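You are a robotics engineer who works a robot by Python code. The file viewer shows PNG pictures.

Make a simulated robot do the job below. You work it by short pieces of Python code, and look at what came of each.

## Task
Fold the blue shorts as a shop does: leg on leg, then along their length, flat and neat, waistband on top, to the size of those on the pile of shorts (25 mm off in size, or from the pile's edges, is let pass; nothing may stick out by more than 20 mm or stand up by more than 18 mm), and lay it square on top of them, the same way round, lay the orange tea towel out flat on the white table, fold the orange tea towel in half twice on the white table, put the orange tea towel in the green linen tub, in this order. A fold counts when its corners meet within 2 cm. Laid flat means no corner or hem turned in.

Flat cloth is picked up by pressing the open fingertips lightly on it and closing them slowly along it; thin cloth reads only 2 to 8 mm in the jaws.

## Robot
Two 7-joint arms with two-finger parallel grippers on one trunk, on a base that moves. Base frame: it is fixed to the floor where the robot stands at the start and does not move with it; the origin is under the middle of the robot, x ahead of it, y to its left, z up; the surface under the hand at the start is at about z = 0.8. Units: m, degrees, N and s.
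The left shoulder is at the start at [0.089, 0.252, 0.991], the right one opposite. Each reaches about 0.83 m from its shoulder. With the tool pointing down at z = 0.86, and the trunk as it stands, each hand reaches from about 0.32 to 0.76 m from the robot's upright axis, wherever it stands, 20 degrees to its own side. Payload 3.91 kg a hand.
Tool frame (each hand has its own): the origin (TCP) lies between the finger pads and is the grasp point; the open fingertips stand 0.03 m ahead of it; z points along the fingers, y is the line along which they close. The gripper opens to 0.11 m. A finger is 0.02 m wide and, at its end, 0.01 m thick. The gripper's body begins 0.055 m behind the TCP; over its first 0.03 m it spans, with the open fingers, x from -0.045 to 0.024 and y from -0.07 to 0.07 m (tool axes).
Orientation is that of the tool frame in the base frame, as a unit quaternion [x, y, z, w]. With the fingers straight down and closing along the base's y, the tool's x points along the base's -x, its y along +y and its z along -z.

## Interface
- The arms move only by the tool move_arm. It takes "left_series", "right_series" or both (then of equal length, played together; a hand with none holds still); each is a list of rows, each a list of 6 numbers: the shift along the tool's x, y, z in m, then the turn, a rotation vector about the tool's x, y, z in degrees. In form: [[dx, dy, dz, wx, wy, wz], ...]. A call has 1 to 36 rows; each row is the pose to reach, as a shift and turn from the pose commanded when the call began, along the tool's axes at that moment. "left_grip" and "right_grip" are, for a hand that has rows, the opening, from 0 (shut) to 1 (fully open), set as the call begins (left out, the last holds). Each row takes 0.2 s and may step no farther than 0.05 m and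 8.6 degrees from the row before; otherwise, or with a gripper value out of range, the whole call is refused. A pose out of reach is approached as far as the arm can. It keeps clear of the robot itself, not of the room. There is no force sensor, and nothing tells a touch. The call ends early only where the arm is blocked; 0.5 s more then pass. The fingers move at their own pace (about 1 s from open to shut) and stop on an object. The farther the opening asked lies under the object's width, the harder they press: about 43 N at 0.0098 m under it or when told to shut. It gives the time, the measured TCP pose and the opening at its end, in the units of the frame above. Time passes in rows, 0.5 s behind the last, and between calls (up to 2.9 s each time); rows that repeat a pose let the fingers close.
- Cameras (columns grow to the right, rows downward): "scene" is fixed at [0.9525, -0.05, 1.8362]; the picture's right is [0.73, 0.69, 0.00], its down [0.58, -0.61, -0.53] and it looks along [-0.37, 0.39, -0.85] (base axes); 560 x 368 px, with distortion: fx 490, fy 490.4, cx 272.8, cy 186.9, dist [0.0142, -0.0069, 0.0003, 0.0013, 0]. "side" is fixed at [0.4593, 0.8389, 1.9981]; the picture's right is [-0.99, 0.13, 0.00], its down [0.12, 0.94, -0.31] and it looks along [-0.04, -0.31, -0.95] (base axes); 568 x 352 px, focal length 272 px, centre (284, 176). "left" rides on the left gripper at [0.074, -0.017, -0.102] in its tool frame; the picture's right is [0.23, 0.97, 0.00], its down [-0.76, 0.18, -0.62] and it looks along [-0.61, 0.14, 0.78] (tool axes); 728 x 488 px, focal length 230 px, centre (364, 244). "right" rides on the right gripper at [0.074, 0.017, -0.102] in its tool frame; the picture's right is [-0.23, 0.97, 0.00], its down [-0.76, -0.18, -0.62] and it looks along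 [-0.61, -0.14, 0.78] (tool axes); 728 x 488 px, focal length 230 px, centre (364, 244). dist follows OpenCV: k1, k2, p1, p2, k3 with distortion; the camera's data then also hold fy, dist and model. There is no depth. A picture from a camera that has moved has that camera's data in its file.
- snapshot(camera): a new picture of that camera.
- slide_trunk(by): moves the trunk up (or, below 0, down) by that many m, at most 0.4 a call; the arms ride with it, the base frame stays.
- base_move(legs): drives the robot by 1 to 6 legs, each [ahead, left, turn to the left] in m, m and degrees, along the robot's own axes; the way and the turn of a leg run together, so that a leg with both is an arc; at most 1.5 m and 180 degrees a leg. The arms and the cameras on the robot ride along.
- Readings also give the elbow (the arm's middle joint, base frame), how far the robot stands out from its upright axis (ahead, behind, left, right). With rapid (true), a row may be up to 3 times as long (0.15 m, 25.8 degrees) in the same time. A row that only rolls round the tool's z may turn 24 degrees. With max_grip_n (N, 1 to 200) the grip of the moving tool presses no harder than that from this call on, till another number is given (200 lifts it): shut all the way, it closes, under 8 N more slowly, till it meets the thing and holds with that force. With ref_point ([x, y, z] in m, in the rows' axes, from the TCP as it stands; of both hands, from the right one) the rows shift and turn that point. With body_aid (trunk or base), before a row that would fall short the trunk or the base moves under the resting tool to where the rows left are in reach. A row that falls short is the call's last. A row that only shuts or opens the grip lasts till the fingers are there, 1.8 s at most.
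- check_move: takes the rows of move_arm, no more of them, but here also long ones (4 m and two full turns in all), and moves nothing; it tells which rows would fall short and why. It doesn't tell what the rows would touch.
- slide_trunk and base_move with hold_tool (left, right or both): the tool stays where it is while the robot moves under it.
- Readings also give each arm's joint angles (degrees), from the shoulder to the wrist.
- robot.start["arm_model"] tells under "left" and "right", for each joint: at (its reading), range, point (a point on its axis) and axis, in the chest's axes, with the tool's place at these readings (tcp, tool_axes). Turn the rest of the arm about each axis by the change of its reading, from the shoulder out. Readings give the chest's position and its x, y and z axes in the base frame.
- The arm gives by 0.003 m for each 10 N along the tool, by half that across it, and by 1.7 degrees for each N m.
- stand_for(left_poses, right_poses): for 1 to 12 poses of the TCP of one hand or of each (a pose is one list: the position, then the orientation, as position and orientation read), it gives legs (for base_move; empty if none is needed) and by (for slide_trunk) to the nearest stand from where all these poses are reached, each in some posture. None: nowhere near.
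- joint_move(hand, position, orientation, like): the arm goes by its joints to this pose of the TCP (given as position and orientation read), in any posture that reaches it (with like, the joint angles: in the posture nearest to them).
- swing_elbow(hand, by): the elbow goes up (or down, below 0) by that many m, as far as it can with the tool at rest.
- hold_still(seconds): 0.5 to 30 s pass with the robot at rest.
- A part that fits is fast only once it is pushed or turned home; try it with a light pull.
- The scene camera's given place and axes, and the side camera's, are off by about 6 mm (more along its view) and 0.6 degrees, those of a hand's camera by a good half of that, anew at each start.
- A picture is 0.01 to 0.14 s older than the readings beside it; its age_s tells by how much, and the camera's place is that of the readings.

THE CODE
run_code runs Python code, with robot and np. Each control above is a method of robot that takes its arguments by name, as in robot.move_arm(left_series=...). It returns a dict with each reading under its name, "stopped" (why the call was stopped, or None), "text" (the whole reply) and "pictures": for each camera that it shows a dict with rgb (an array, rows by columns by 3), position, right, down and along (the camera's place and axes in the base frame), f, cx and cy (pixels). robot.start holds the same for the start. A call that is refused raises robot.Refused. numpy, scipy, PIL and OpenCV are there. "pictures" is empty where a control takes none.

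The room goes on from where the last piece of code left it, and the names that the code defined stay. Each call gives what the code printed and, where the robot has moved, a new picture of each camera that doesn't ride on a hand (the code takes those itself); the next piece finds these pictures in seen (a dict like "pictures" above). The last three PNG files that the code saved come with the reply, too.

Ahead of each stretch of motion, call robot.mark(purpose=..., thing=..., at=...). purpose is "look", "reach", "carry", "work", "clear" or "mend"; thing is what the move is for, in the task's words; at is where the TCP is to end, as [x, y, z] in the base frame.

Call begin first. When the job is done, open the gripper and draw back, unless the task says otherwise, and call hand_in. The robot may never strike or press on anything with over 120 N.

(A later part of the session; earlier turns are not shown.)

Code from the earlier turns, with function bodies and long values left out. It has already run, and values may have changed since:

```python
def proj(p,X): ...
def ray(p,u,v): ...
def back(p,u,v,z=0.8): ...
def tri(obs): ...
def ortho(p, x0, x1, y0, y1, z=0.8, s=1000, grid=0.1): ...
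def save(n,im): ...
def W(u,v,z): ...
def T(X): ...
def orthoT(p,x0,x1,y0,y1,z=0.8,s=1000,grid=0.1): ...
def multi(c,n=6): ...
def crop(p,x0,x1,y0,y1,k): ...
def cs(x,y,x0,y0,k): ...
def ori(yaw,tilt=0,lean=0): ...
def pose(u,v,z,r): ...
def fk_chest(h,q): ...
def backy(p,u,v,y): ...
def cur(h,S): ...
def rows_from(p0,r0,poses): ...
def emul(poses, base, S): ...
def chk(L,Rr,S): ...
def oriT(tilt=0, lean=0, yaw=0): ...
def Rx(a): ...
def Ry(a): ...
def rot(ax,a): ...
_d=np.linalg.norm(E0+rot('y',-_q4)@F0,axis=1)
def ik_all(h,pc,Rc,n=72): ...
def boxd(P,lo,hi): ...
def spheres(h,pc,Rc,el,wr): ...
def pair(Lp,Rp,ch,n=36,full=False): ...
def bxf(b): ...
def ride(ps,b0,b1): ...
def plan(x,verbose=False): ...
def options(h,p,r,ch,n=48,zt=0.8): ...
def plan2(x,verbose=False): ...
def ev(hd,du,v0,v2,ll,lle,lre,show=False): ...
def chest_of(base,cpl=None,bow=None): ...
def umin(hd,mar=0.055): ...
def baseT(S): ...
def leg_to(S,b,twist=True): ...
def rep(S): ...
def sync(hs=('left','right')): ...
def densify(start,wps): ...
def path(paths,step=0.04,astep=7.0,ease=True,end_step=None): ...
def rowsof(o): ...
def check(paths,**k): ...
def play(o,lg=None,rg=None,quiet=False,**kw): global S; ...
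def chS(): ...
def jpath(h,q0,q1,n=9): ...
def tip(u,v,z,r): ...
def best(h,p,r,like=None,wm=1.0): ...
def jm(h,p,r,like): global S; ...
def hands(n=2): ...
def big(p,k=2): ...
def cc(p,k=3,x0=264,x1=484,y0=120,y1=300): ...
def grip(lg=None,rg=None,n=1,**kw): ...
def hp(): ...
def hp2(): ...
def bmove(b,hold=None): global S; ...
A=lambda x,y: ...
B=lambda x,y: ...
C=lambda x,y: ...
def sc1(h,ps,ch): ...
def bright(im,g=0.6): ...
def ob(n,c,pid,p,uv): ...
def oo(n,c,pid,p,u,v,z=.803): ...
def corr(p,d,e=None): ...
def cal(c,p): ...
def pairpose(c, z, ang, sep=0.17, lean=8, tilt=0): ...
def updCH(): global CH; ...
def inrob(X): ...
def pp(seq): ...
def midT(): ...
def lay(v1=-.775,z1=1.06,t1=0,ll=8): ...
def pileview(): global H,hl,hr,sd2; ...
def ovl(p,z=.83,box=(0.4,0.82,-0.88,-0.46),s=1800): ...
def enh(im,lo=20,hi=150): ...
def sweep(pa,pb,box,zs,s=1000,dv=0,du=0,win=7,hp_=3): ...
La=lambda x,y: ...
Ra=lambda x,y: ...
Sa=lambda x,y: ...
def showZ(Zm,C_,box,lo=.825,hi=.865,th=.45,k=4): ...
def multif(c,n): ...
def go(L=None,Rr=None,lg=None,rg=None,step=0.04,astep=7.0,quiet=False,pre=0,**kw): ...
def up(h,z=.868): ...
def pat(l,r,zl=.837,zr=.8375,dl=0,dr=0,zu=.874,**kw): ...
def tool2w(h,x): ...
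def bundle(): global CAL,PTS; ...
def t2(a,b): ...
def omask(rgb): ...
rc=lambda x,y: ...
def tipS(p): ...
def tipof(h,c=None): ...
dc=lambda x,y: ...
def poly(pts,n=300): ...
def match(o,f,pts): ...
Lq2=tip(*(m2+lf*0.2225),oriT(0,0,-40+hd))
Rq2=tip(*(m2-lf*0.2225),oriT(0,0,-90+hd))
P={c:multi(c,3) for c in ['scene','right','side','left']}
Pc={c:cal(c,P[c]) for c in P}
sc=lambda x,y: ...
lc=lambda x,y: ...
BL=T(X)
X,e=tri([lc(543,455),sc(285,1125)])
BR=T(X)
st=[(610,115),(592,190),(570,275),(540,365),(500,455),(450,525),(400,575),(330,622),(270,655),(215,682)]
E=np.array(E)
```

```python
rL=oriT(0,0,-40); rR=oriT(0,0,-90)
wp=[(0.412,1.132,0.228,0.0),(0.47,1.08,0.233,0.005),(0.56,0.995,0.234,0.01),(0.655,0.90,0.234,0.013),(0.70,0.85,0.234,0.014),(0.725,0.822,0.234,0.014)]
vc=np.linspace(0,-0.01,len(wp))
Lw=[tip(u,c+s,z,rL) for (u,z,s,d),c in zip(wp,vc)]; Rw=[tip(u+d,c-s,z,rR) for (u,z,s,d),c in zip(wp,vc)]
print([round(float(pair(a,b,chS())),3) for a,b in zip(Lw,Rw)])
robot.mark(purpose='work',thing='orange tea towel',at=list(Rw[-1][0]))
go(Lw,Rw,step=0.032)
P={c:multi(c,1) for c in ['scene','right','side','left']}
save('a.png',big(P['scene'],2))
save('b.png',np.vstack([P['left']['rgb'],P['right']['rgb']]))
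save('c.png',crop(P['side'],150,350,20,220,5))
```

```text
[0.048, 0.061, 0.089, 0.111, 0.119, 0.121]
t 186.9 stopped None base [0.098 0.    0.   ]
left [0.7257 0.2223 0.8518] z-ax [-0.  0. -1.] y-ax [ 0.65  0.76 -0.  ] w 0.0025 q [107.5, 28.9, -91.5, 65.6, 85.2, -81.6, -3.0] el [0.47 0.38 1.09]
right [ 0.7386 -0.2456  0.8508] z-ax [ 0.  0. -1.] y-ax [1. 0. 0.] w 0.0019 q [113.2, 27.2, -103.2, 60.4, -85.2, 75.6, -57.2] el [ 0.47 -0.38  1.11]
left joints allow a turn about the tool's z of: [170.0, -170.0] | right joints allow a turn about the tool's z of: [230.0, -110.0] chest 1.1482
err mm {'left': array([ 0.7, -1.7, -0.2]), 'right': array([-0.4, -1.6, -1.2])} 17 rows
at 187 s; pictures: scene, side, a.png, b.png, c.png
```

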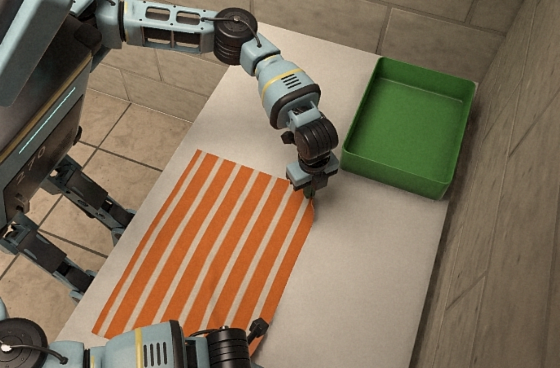

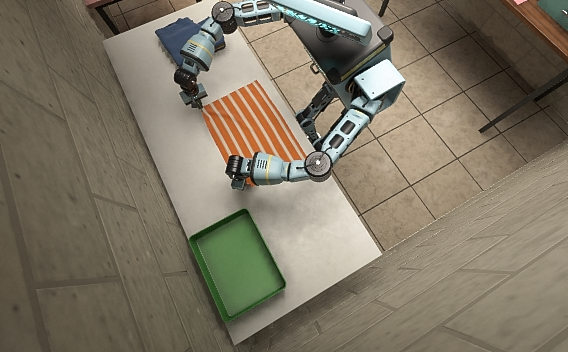

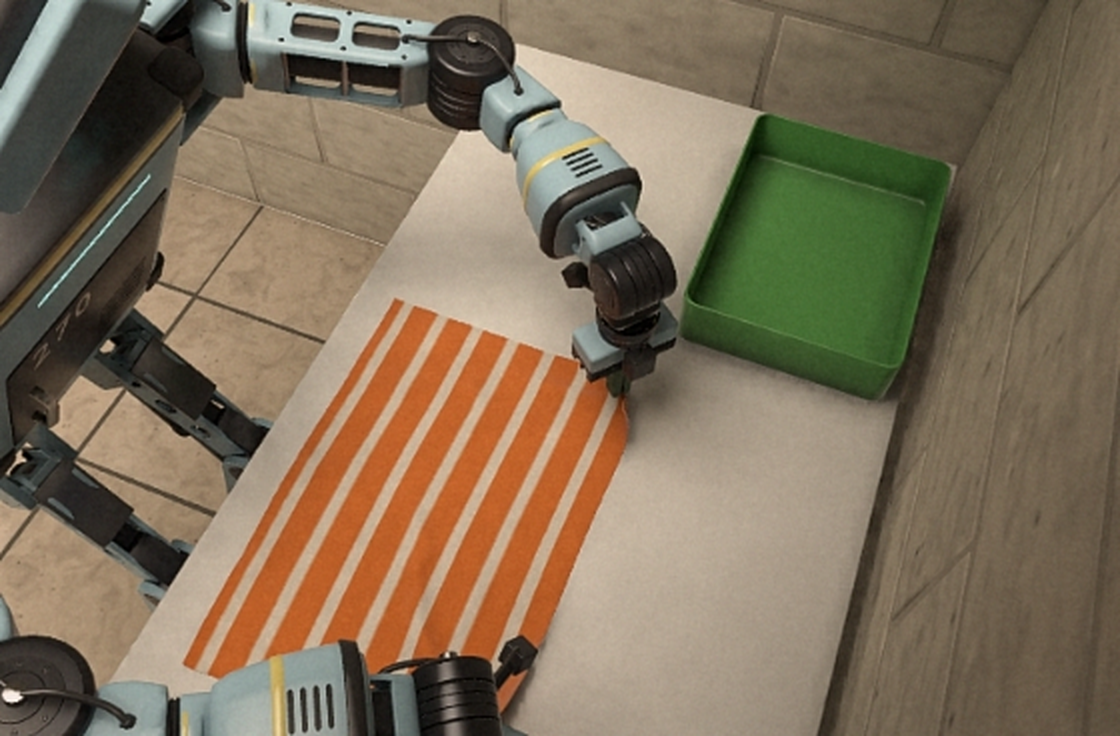

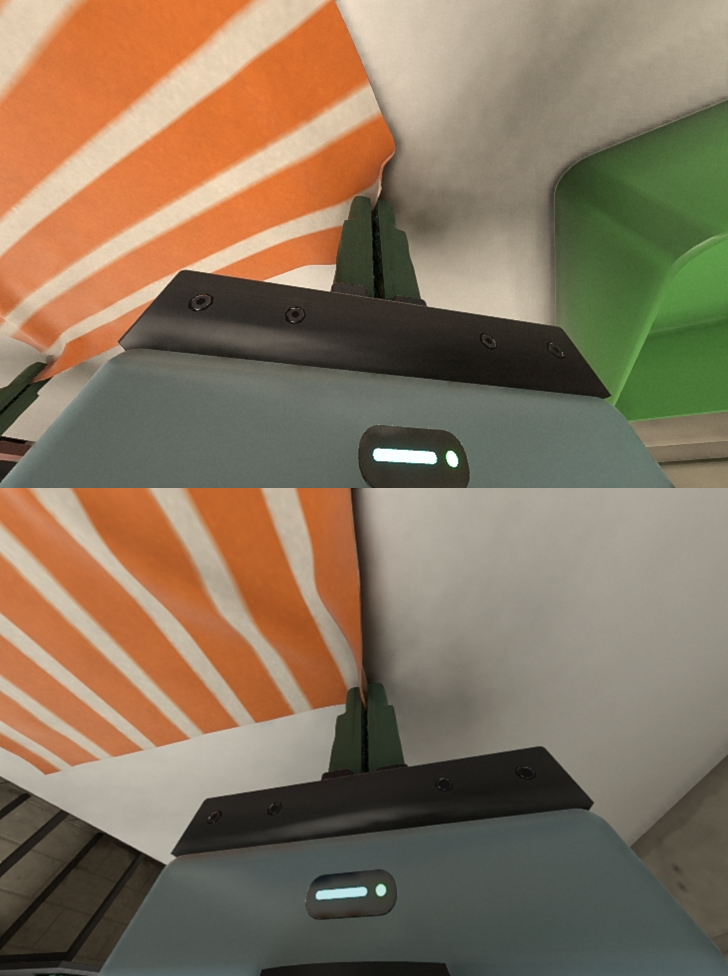

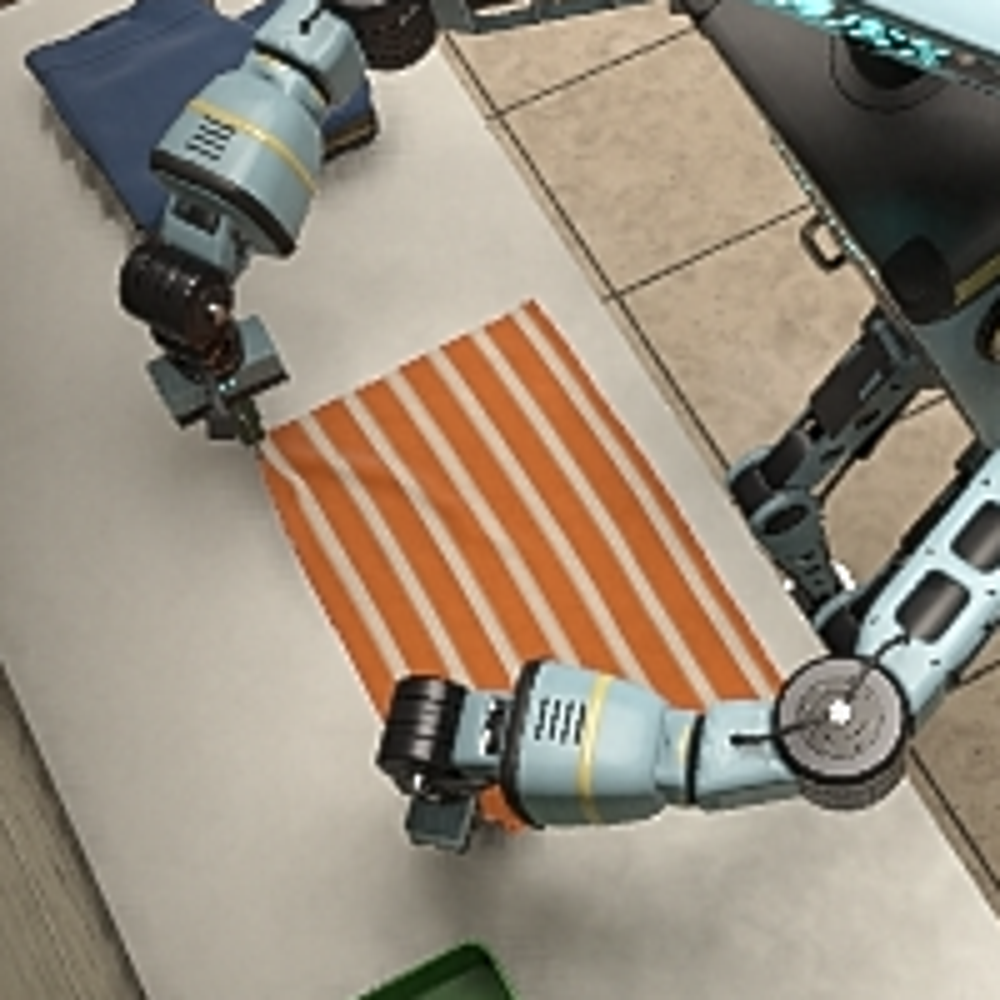

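```python
P={c:multi(c,6) for c in ['scene','right','side','left']}
Pc={c:cal(c,P[c]) for c in P}
save('a.png',np.hstack([bright(crop(P['scene'],285,335,175,235,14)) if False else crop(P['scene'],285,335,175,235,14), crop(P['left'],310,430,130,298,5)]))
save('b.png',orthoT(Pc['scene'],0.35,0.85,-0.33,0.33,0.802,1500,0.05))
save('c.png',crop(P['right'],240,440,80,300,5))
```

```text
at 187 s; pictures: a.png, b.png, c.png
```

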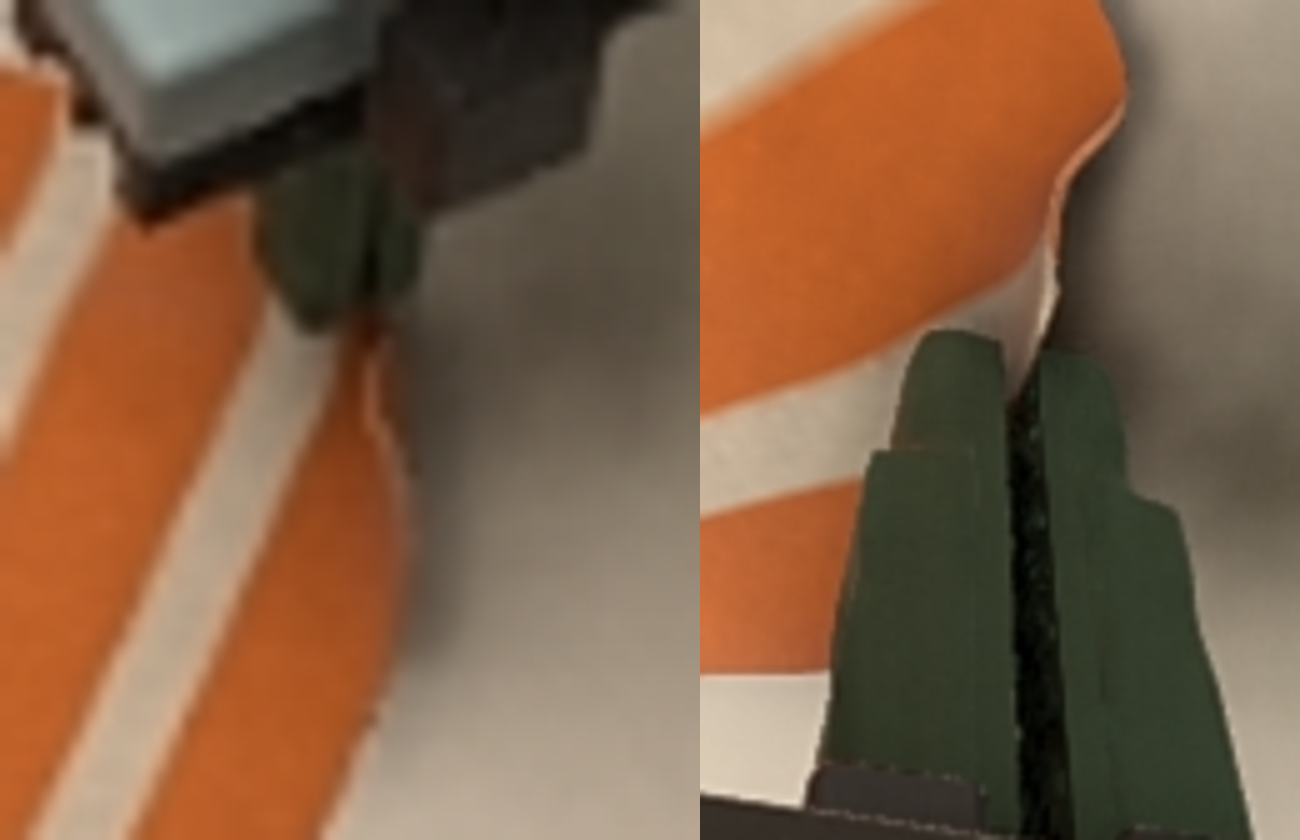

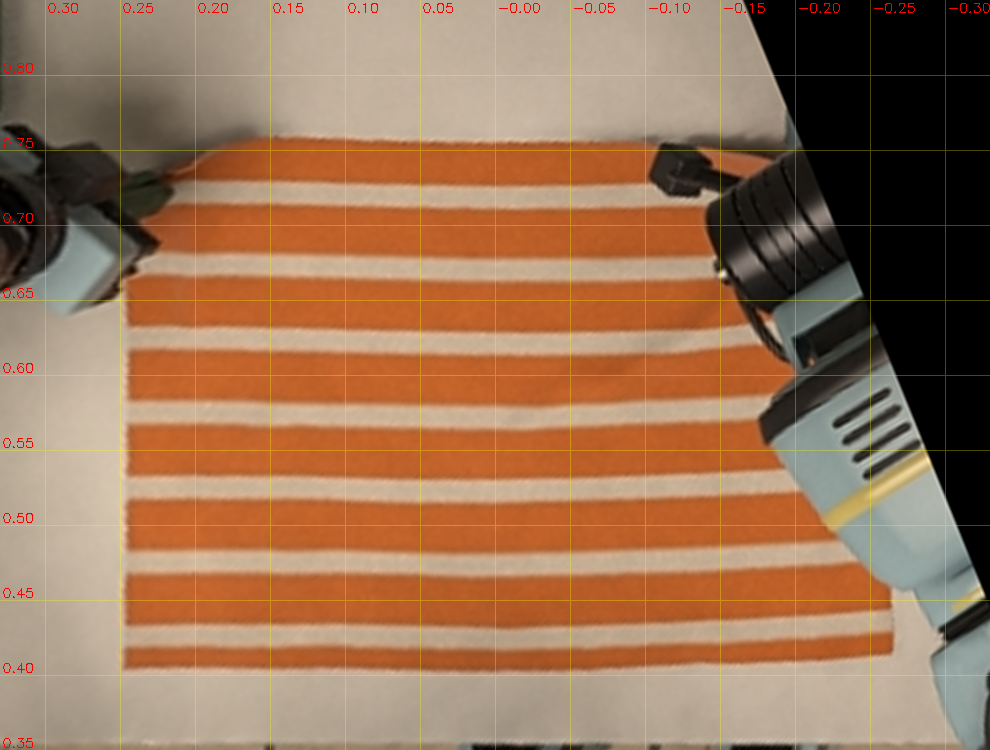

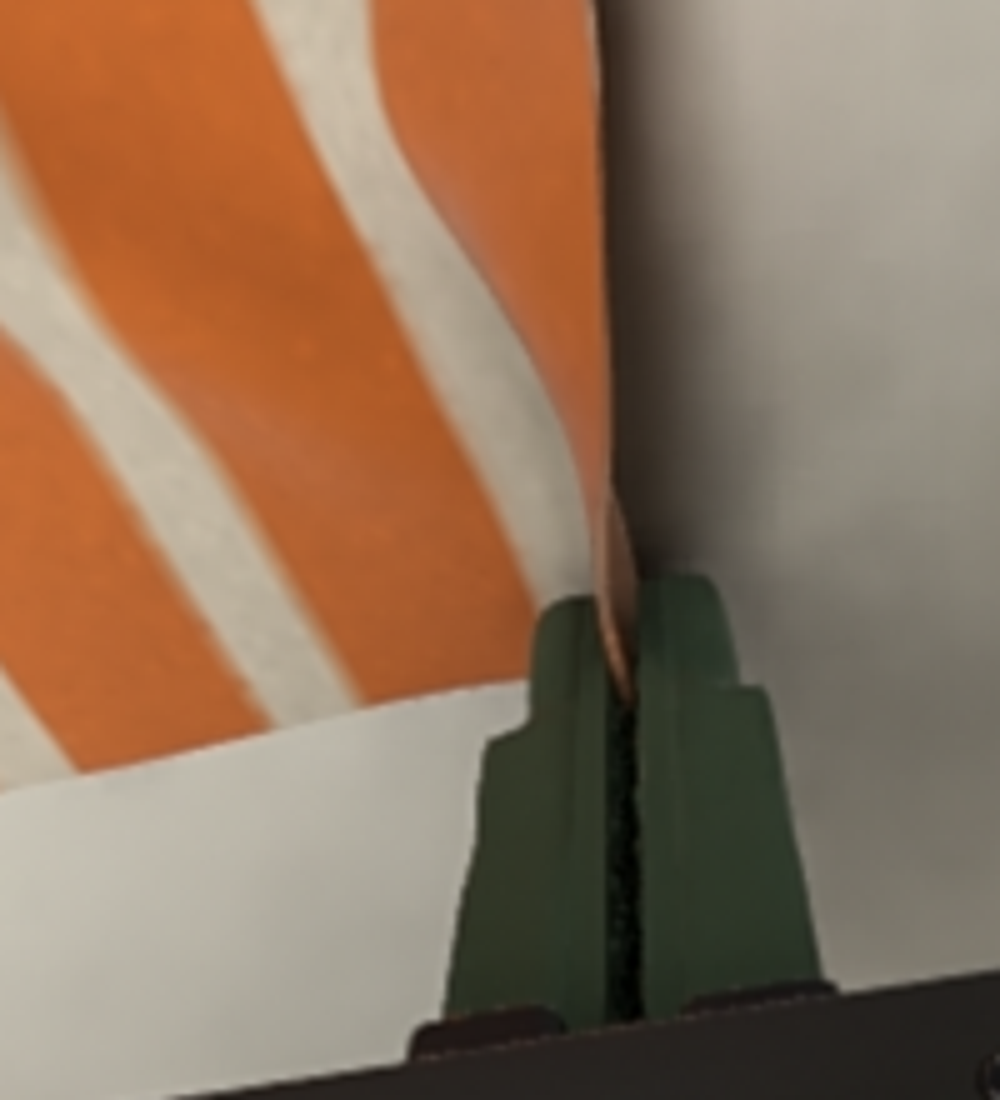

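```python
go([tip(0.734,0.230,0.8095,rL)],[tip(0.739,-0.250,0.8095,rR)],step=0.012,quiet=True)
robot.mark(purpose='clear',thing='orange tea towel',at=list(W(0.74,-0.245,0.90)))
play({'left':[tip(0.736,0.232,0.8095,rL),tip(0.739,0.235,0.8095,rL),tip(0.742,0.238,0.811,rL)],'right':[tip(0.742,-0.250,0.8095,rR),tip(0.746,-0.250,0.8095,rR),tip(0.750,-0.250,0.811,rR)]},lg=0.36,rg=0.36,quiet=True)
rF=oriT(0,0,-90)
go([tip(0.745,0.238,0.835,oriT(0,0,-45)),tip(0.742,0.228,0.875,rF)],[tip(0.754,-0.250,0.835,rR),tip(0.745,-0.245,0.875,rF)],step=0.03,astep=8)
P={c:multi(c,2) for c in ['scene','right','side','left']}
Pc={c:cal(c,P[c]) for c in P}
save('a.png',big(P['scene'],2))
save('b.png',np.vstack([P['left']['rgb'],P['right']['rgb']]))
save('c.png',crop(P['side'],150,350,20,220,5))
```

```text
t 190.8 stopped None base [0.098 0.    0.   ]
left [0.7428 0.2261 0.9052] z-ax [-0.  0. -1.] y-ax [ 1.  0. -0.] w 0.0395 q [112.2, 27.5, -89.7, 61.7, 87.4, -86.8, -55.6] el [0.47 0.37 1.12]
right [ 0.7451 -0.2465  0.9043] z-ax [ 0.  0. -1.] y-ax [1. 0. 0.] w 0.0398 q [117.7, 27.6, -101.2, 60.8, -83.9, 80.9, -57.6] el [ 0.47 -0.38  1.14]
left joints allow a turn about the tool's z of: [110.0, -220.0] | right joints allow a turn about the tool's z of: [230.0, -110.0] chest 1.1476
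err mm {'left': array([ 0.8, -1.9,  0.2]), 'right': array([ 0.1, -1.5, -0.7])} 8 rows
at 191 s; pictures: scene, side, a.png, b.png, c.png
```

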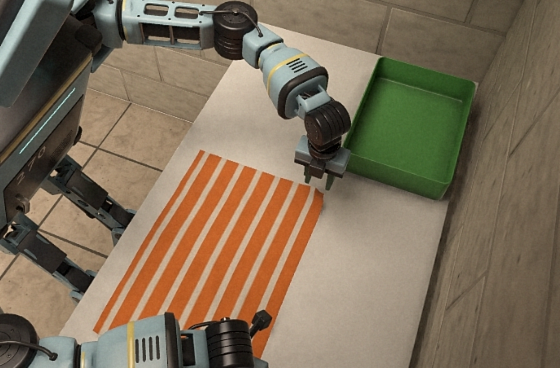

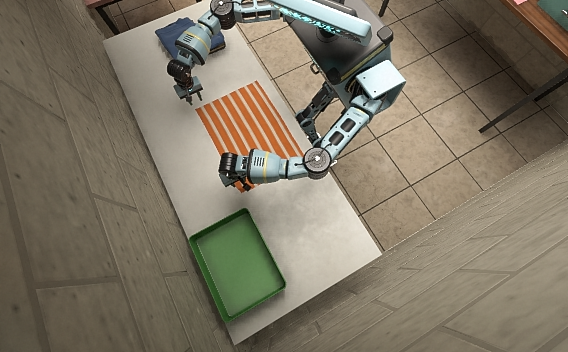

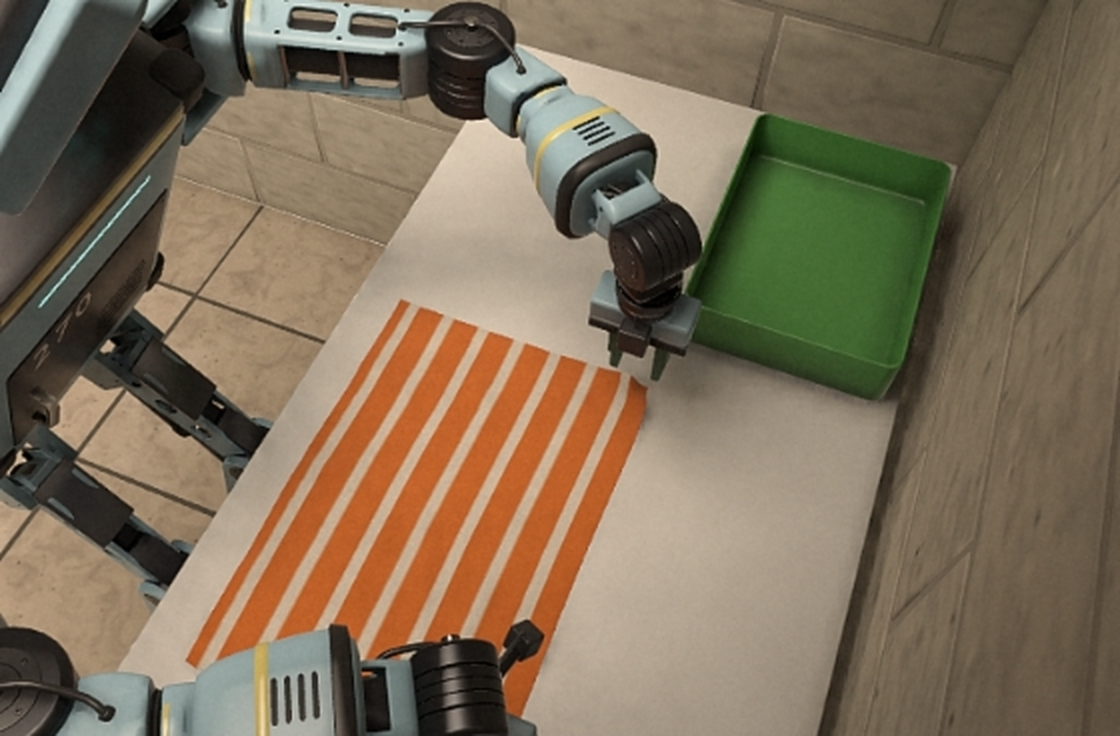

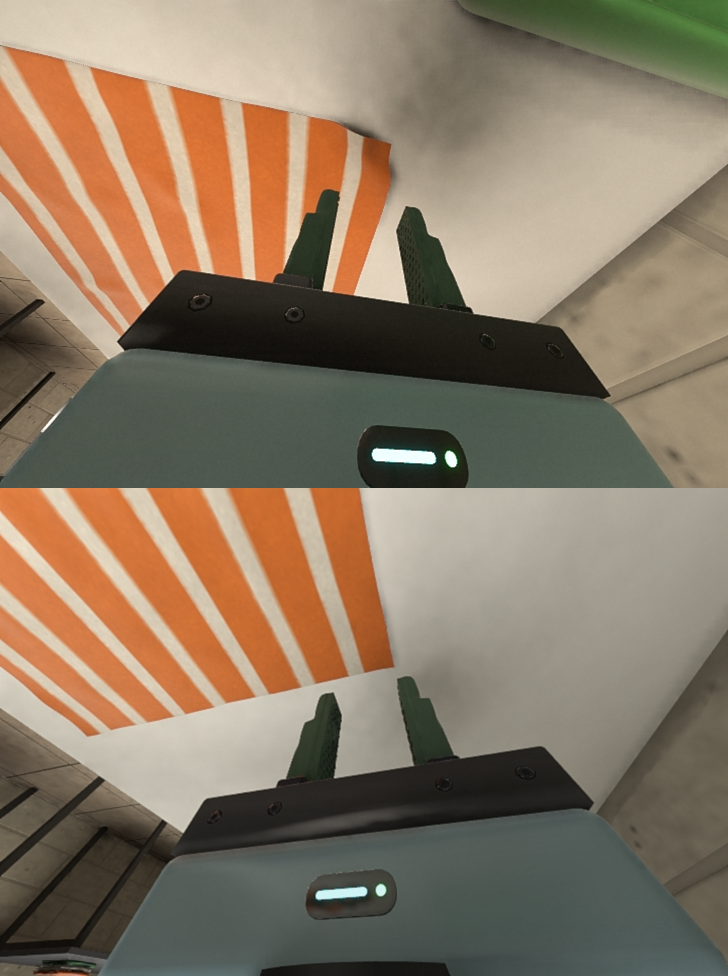

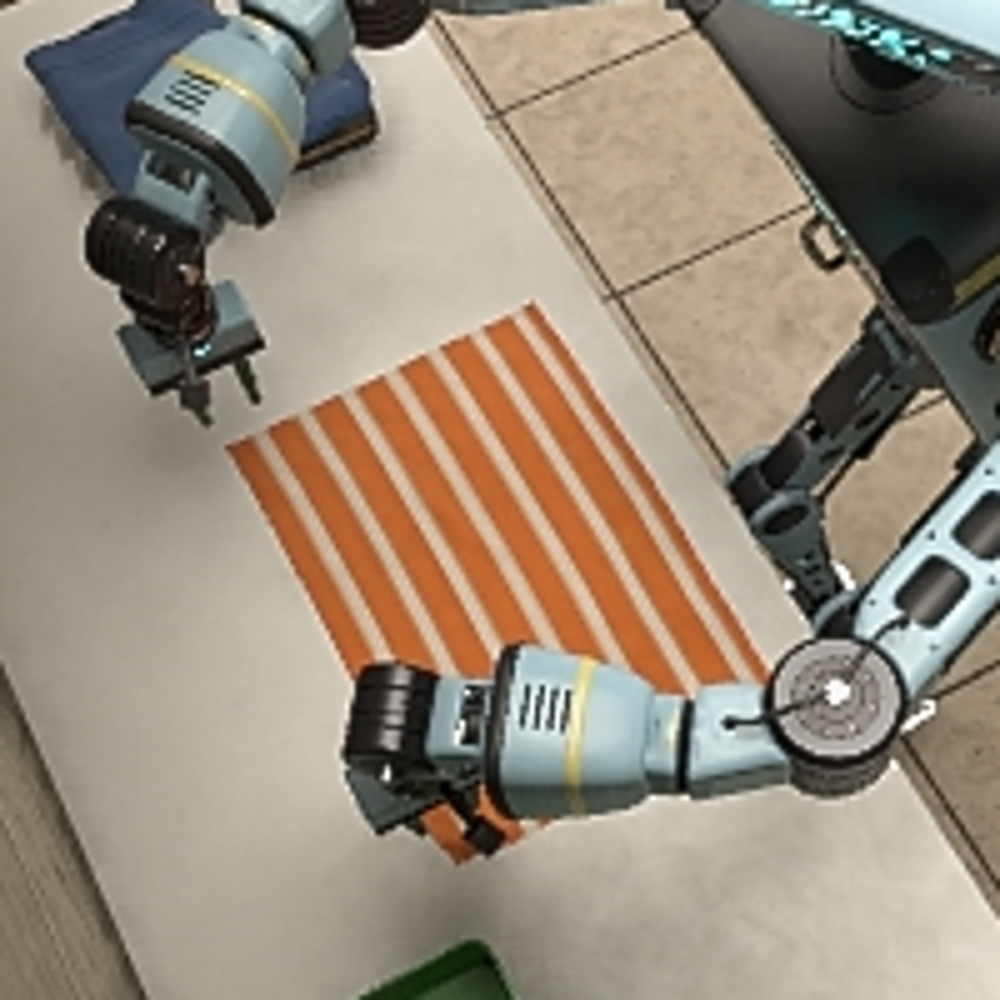

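```python
P={c:multi(c,6) for c in ['scene','right','side','left']}
Pc={c:cal(c,P[c]) for c in P}
save('a.png',np.hstack([crop(P['scene'],285,335,170,230,14), crop(P['left'],300,420,80,248,5)]))
save('b.png',orthoT(Pc['scene'],0.35,0.85,-0.33,0.33,0.802,1500,0.05))
save('c.png',np.hstack([orthoT(Pc['left'],0.35,0.85,0.0,0.33,0.802,1500,0.05),orthoT(Pc['right'],0.35,0.85,-0.33,0.0,0.802,1500,0.05)]))
```

```text
at 191 s; pictures: a.png, b.png, c.png
```

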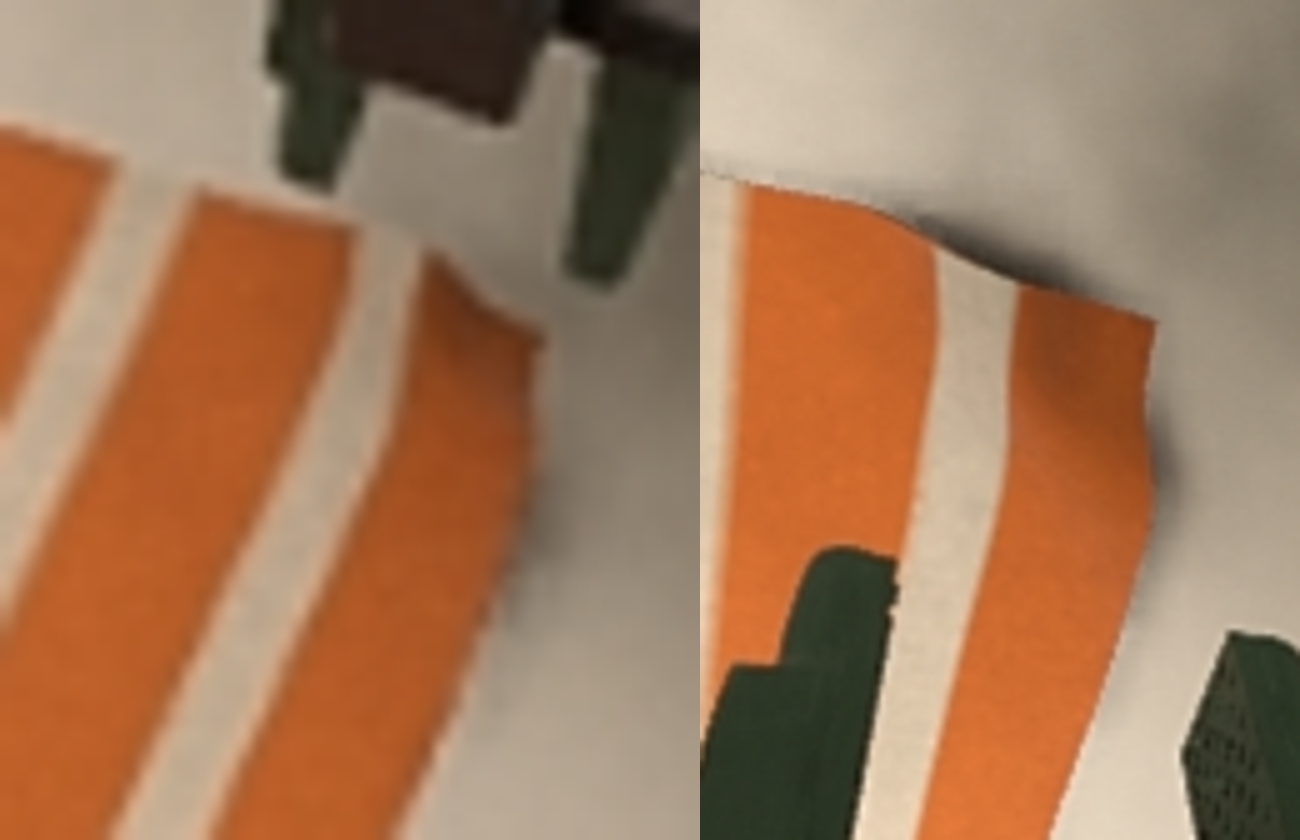

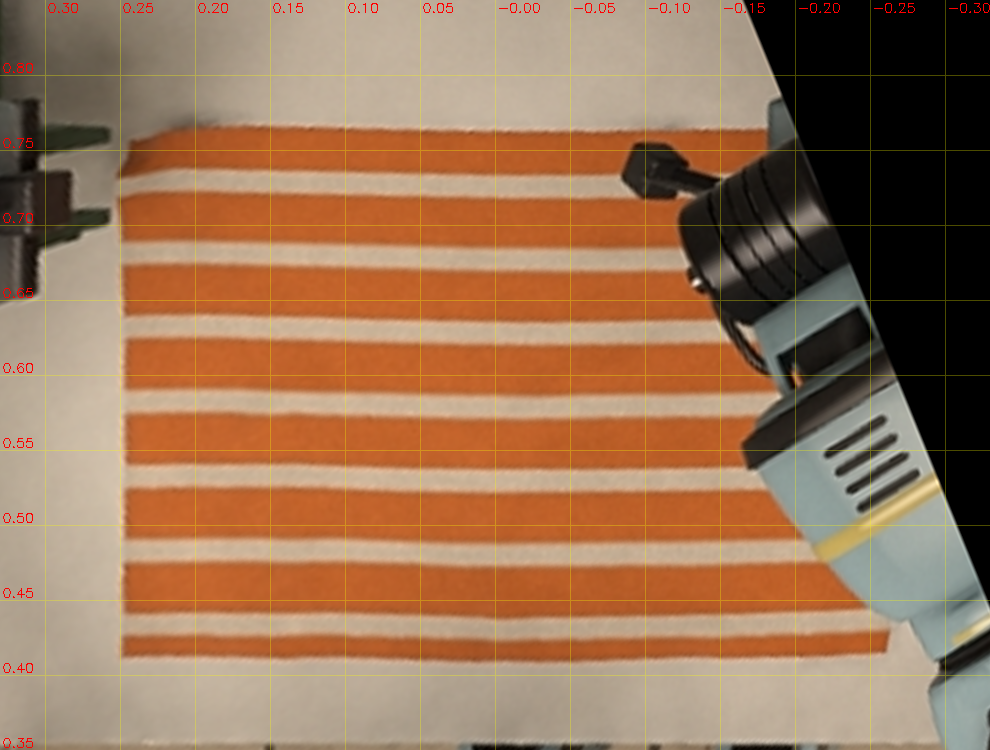

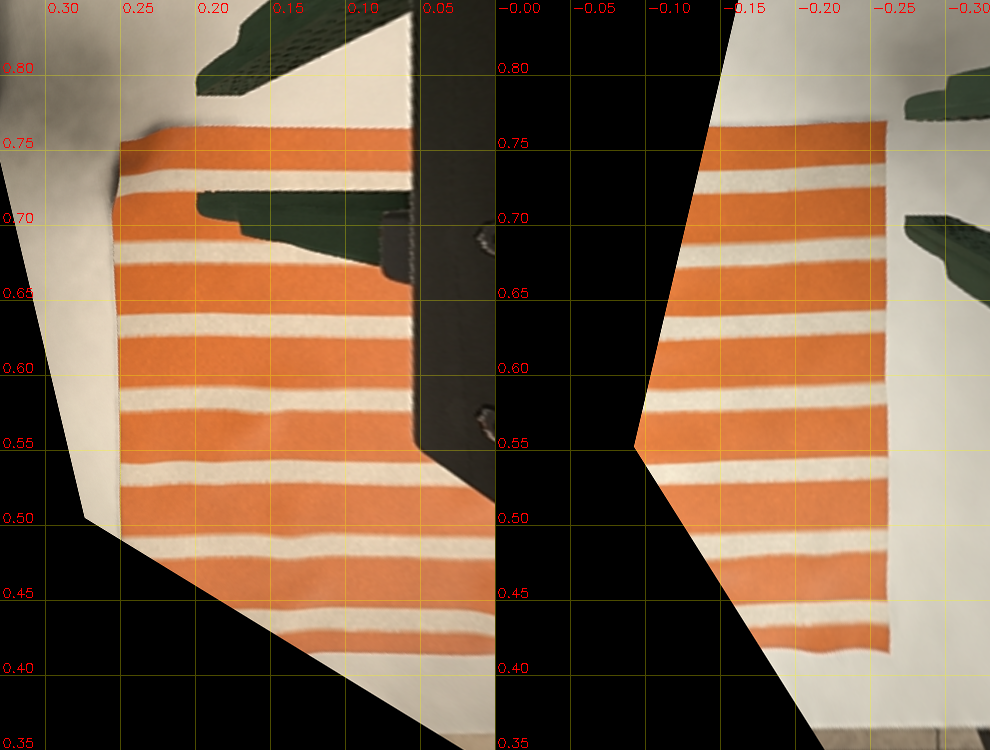

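```python
sc=lambda x,y:(Pc['scene'],*cs(x,y,285,170,14)); lc=lambda x,y:(Pc['left'],*cs(x-700,y,300,80,5))
for a,b in [((425,250),(1020,285)),((545,335),(1158,320)),((360,228),(935,248)),((198,186),(748,184)),((118,160),(690,172))]:
    X,e=tri([sc(*a),lc(*b)]); print(T(X).round(4),e)
```

```text
[0.7321 0.2507 0.8045] [array([0.3, 0.1]), array([-1., -0.])]
[0.7565 0.2483 0.7945] [array([0.3, 0. ]), array([-0.9,  0.1])]
[0.7187 0.2523 0.8017] [array([0., 0.]), array([-0.1,  0. ])]
[0.6881 0.2532 0.7959] [array([0.1, 0.1]), array([-0.6, -0.1])]
[0.6759 0.2527 0.7955] [array([1.2, 0.6]), array([-4.8, -1.1])]
at 191 s; pictures: none, as the robot has not moved
```

```python
robot.mark(purpose='work',thing='orange tea towel',at=list(W(0.766,0.238,0.829)))
go([tip(0.764,0.238,0.825,rF),tip(0.766,0.238,0.7995,rF)],None,step=0.025)
robot.mark(purpose='clear',thing='orange tea towel',at=list(W(0.75,0.23,0.90)))
go([tip(0.765,0.238,0.82,rF),tip(0.752,0.230,0.87,rF)],None,step=0.035)
P={c:multi(c,6) for c in ['scene','left','right']}
Pc={c:cal(c,P[c]) for c in P}
save('a.png',np.hstack([crop(P['scene'],285,335,170,230,14), crop(P['left'],300,420,80,248,5)]))
save('c.png',np.hstack([orthoT(Pc['left'],0.35,0.85,0.0,0.33,0.802,1500,0.05),orthoT(Pc['right'],0.35,0.85,-0.33,0.0,0.802,1500,0.05)]))
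```

```text
t 192.2 stopped None base [0.098 0.    0.   ]
left [0.7663 0.236  0.8318] z-ax [-0. -0. -1.] y-ax [ 1.  0. -0.] w 0.0394 q [105.9, 20.6, -91.1, 45.0, 86.4, -79.7, -64.8] el [0.48 0.34 1.08]
right [ 0.7446 -0.2468  0.9047] z-ax [ 0.  0. -1.] y-ax [1. 0. 0.] w 0.0398 q [117.6, 27.6, -101.3, 60.6, -83.8, 80.9, -57.7] el [ 0.47 -0.38  1.14]
left joints allow a turn about the tool's z of: [100.0, -230.0] chest 1.1481
err mm {'left': array([ 0.3, -2. ,  2.3])} 5 rows
t 193.5 stopped None base [0.098 0.    0.   ]
left [0.7522 0.2284 0.8999] z-ax [-0. -0. -1.] y-ax [ 1.  0. -0.] w 0.0395 q [112.3, 25.8, -91.1, 57.5, 88.4, -85.5, -57.8] el [0.48 0.36 1.12]
right [ 0.7451 -0.2467  0.9041] z-ax [ 0.  0. -1.] y-ax [1. 0. 0.] w 0.0398 q [117.6, 27.6, -101.2, 60.6, -83.8, 80.9, -57.7] el [ 0.47 -0.38  1.14]
left joints allow a turn about the tool's z of: [110.0, -230.0] chest 1.1481
err mm {'left': array([ 0.2, -1.6, -0.1])} 4 rows
at 193 s; pictures: scene, side, a.png, c.png
```

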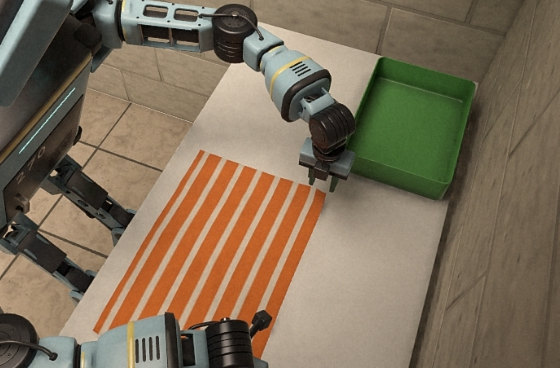

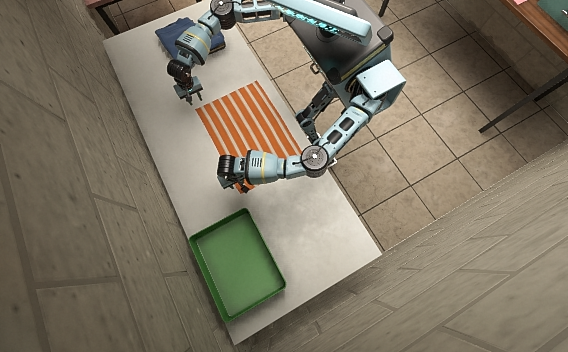

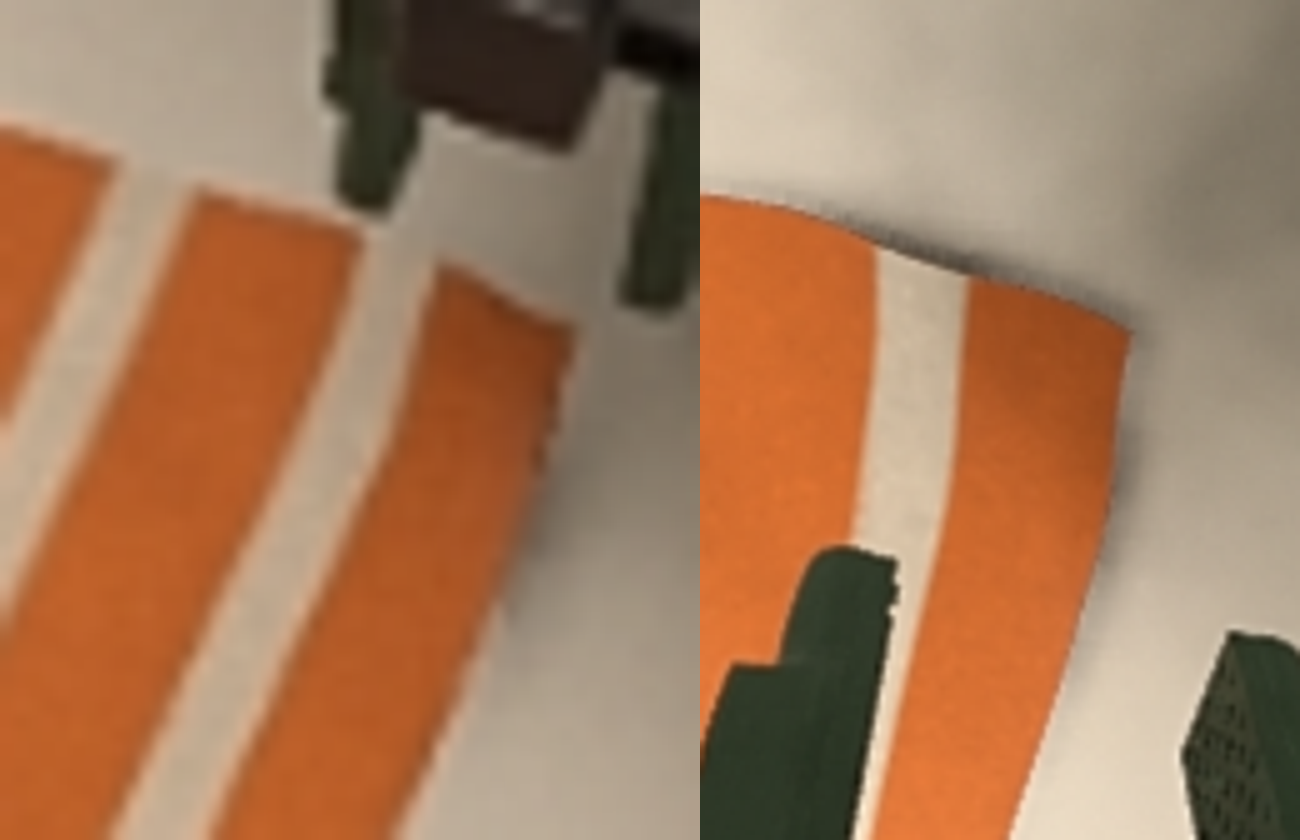

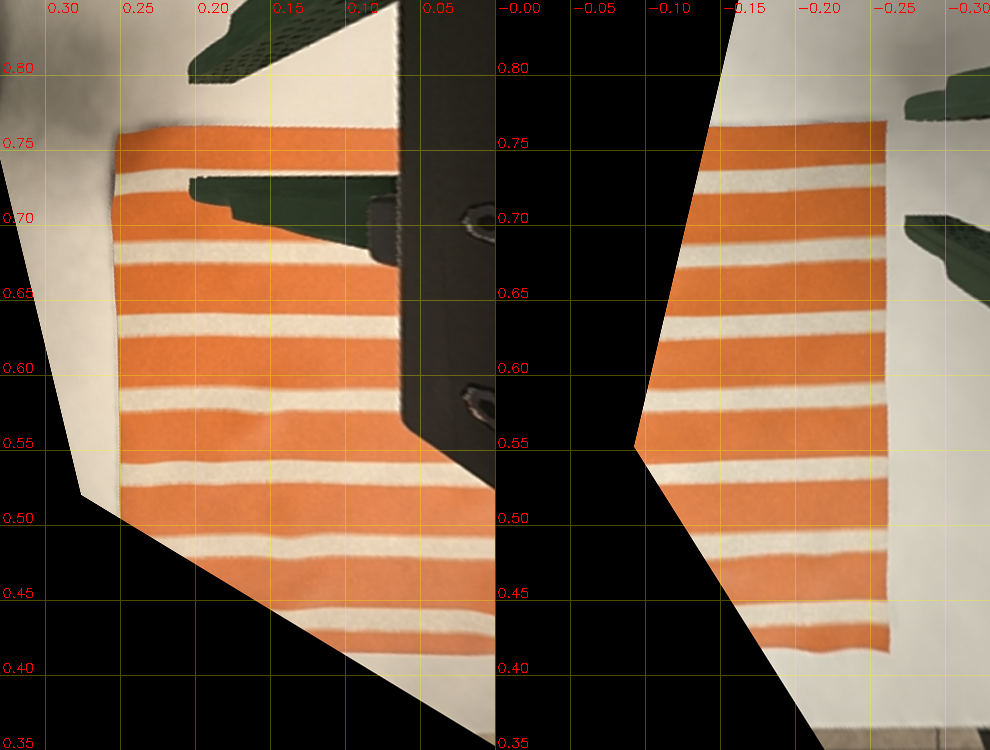

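```python
print(_d[0],_d[-1])
for bu in [0.098,0.05,0.0,-0.03]:
  for cz in [1.148,1.22]:
    ch=chest_of((bu,0,0),(0.0467,cz),26.5)
    print(bu,cz,[round(float(pair(tip(u,0.233,z,oriT(t,0,-90)),tip(u,-0.243,z,oriT(t,0,-90)),ch)),3) for (u,z,t) in [(0.745,0.80,0),(0.62,0.91,-10),(0.475,0.815,0),(0.475,0.815,-15),(0.475,0.815,-25),(0.475,0.815,-35),(0.475,0.815,-45),(0.44,0.86,-35)]])
print(T(oriT(-30,0,-90).apply([0,0,1])))
```

```text
0.6428091424943565 0.256031153522409
0.098 1.148 [0.1, 0.115, 0.049, 0.015, -0.003, -0.021, -0.026, -0.075]
0.098 1.22 [0.064, 0.122, 0.07, 0.039, 0.026, 0.019, 0.021, -0.028]
0.05 1.148 [0.006, 0.128, 0.082, 0.045, 0.026, 0.012, 0.006, -0.033]
0.05 1.22 [-0.028, 0.14, 0.101, 0.067, 0.051, 0.042, 0.04, 0.004]
0.0 1.148 [-0.092, 0.127, 0.119, 0.079, 0.057, 0.042, 0.033, 0.008]
0.0 1.22 [-0.124, 0.137, 0.137, 0.099, 0.081, 0.069, 0.064, 0.031]
-0.03 1.148 [-0.151, 0.125, 0.131, 0.1, 0.078, 0.061, 0.05, 0.027]
-0.03 1.22 [-0.182, 0.135, 0.146, 0.12, 0.1, 0.086, 0.08, 0.048]
[ 0.5       -0.        -0.8660254]
at 193 s; pictures: none, as the robot has not moved
```

```python
S=robot.hold_still(seconds=1.5)
robot.mark(purpose='reach',thing='orange tea towel',at=list(W(0.746,-0.2455,0.829)))
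go([tip(0.742,0.239,0.82,rF),tip(0.741,0.2395,0.799,rF)],[tip(0.746,-0.2455,0.82,rF),tip(0.746,-0.2455,0.799,rF)],step=0.025)
P0={c:multi(c,1) for c in ['left','right']}
grip(0.17,0.17,3,max_grip_n=25)
P1={c:multi(c,1) for c in ['left','right']}
grip(0.0,0.0,1,max_grip_n=25); rep(S)
P2={c:multi(c,1) for c in ['left','right']}
save('a.png',np.vstack([np.hstack([crop(Q[c],280,460,140,290,3) for c in ['left','right']]) for Q in [P0,P1,P2]]))
```

```text
t 196.5 stopped None base [0.098 0.    0.   ]
left [0.7412 0.2381 0.8315] z-ax [-0.  0. -1.] y-ax [ 1.  0. -0.] w 0.0395 q [105.5, 26.6, -91.5, 57.4, 85.1, -79.5, -58.3] el [0.47 0.37 1.08]
right [ 0.7463 -0.2471  0.833 ] z-ax [-0.  0. -1.] y-ax [ 1.  0. -0.] w 0.0398 q [111.1, 24.6, -104.0, 54.7, -84.4, 74.1, -60.2] el [ 0.48 -0.37  1.1 ]
left joints allow a turn about the tool's z of: [110.0, -230.0] | right joints allow a turn about the tool's z of: [230.0, -110.0] chest 1.1491
err mm {'left': array([ 0.2, -1.4,  2.5]), 'right': array([ 0.3, -1.6,  4. ])} 5 rows
t 199.6 stopped None base [0.098 0.    0.   ]
left [0.7416 0.237  0.8318] z-ax [-0. -0. -1.] y-ax [ 1.  0. -0.] w 0.0024 q [105.4, 26.5, -91.3, 57.2, 85.2, -79.5, -58.6] el [0.47 0.37 1.08]
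right [ 0.7463 -0.2468  0.8331] z-ax [ 0.  0. -1.] y-ax [1. 0. 0.] w 0.0023 q [111.2, 24.8, -103.9, 55.1, -84.5, 73.8, -60.2] el [ 0.48 -0.37  1.1 ]
left joints allow a turn about the tool's z of: [110.0, -230.0] | right joints allow a turn about the tool's z of: [230.0, -110.0] chest 1.1489
at 200 s; pictures: scene, side, a.png
```

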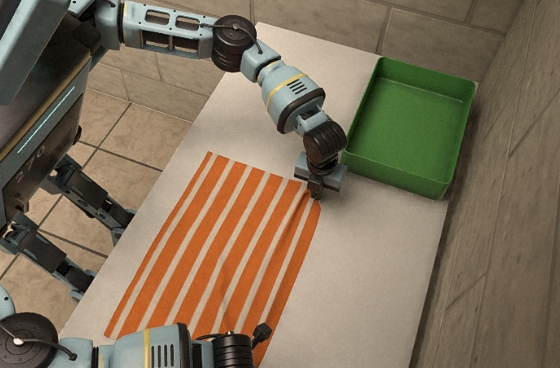

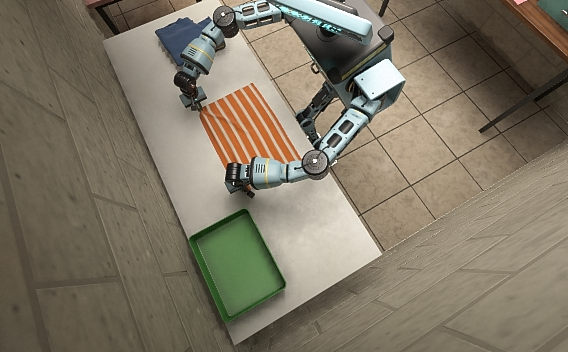

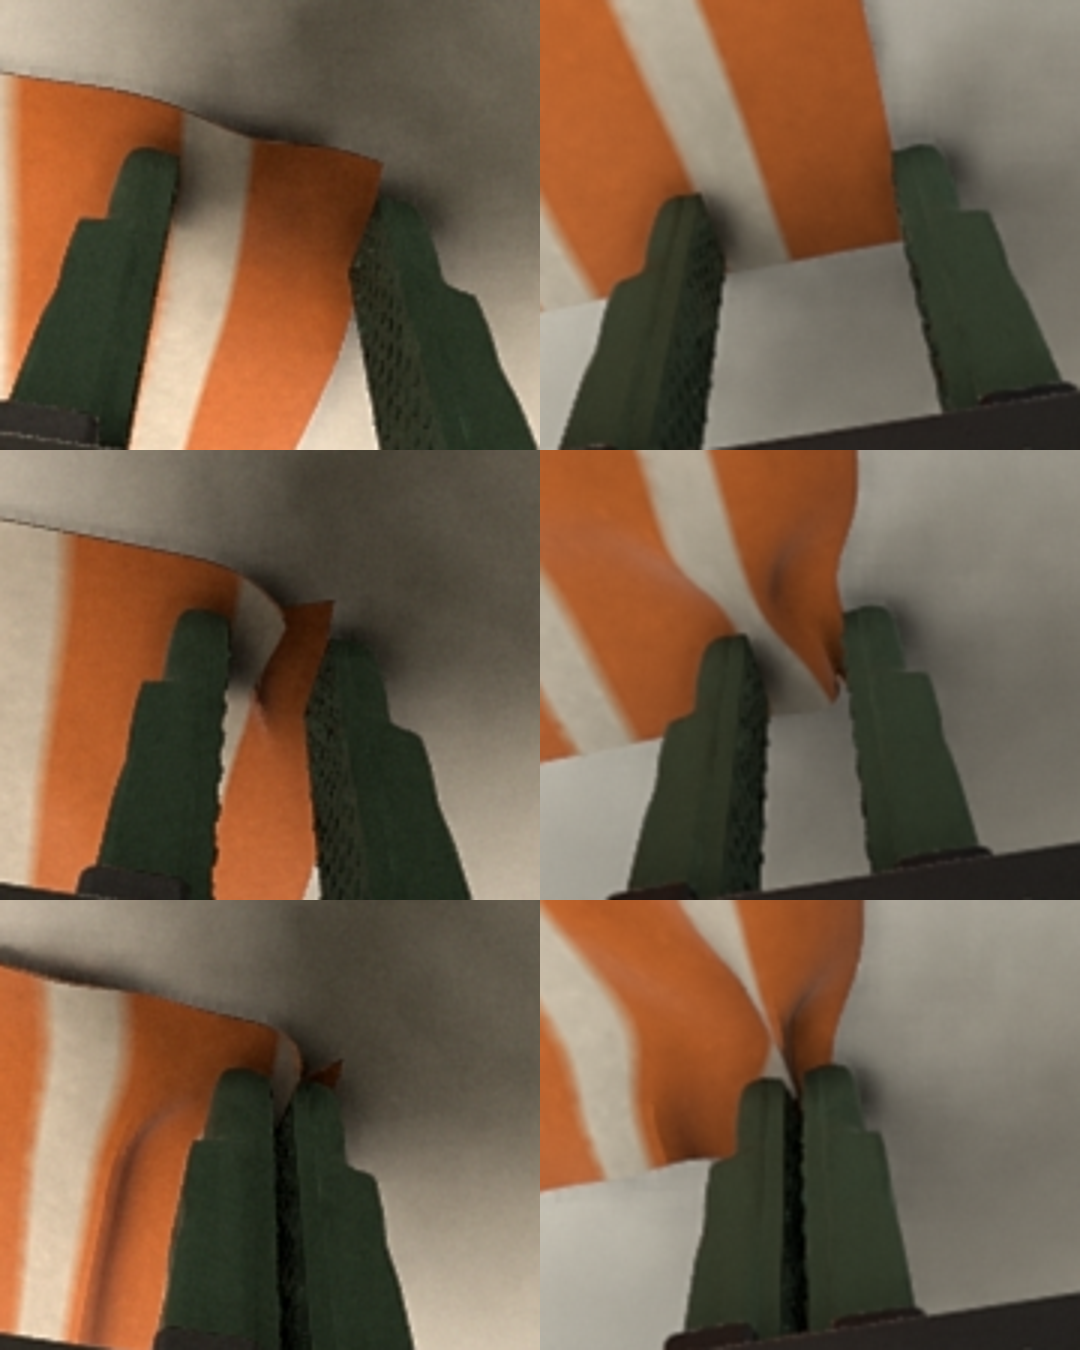

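```python
P={c:multi(c,6) for c in ['scene','left','right','side']}
Pc={c:cal(c,P[c]) for c in P}
save('a.png',orthoT(Pc['scene'],0.35,0.85,-0.33,0.33,0.802,1500,0.05))
save('b.png',np.vstack([P['left']['rgb'],P['right']['rgb']]))
save('c.png',orthoT(Pc['side'],0.35,0.85,-0.33,0.33,0.802,1500,0.05))
```

```text
at 200 s; pictures: a.png, b.png, c.png
```

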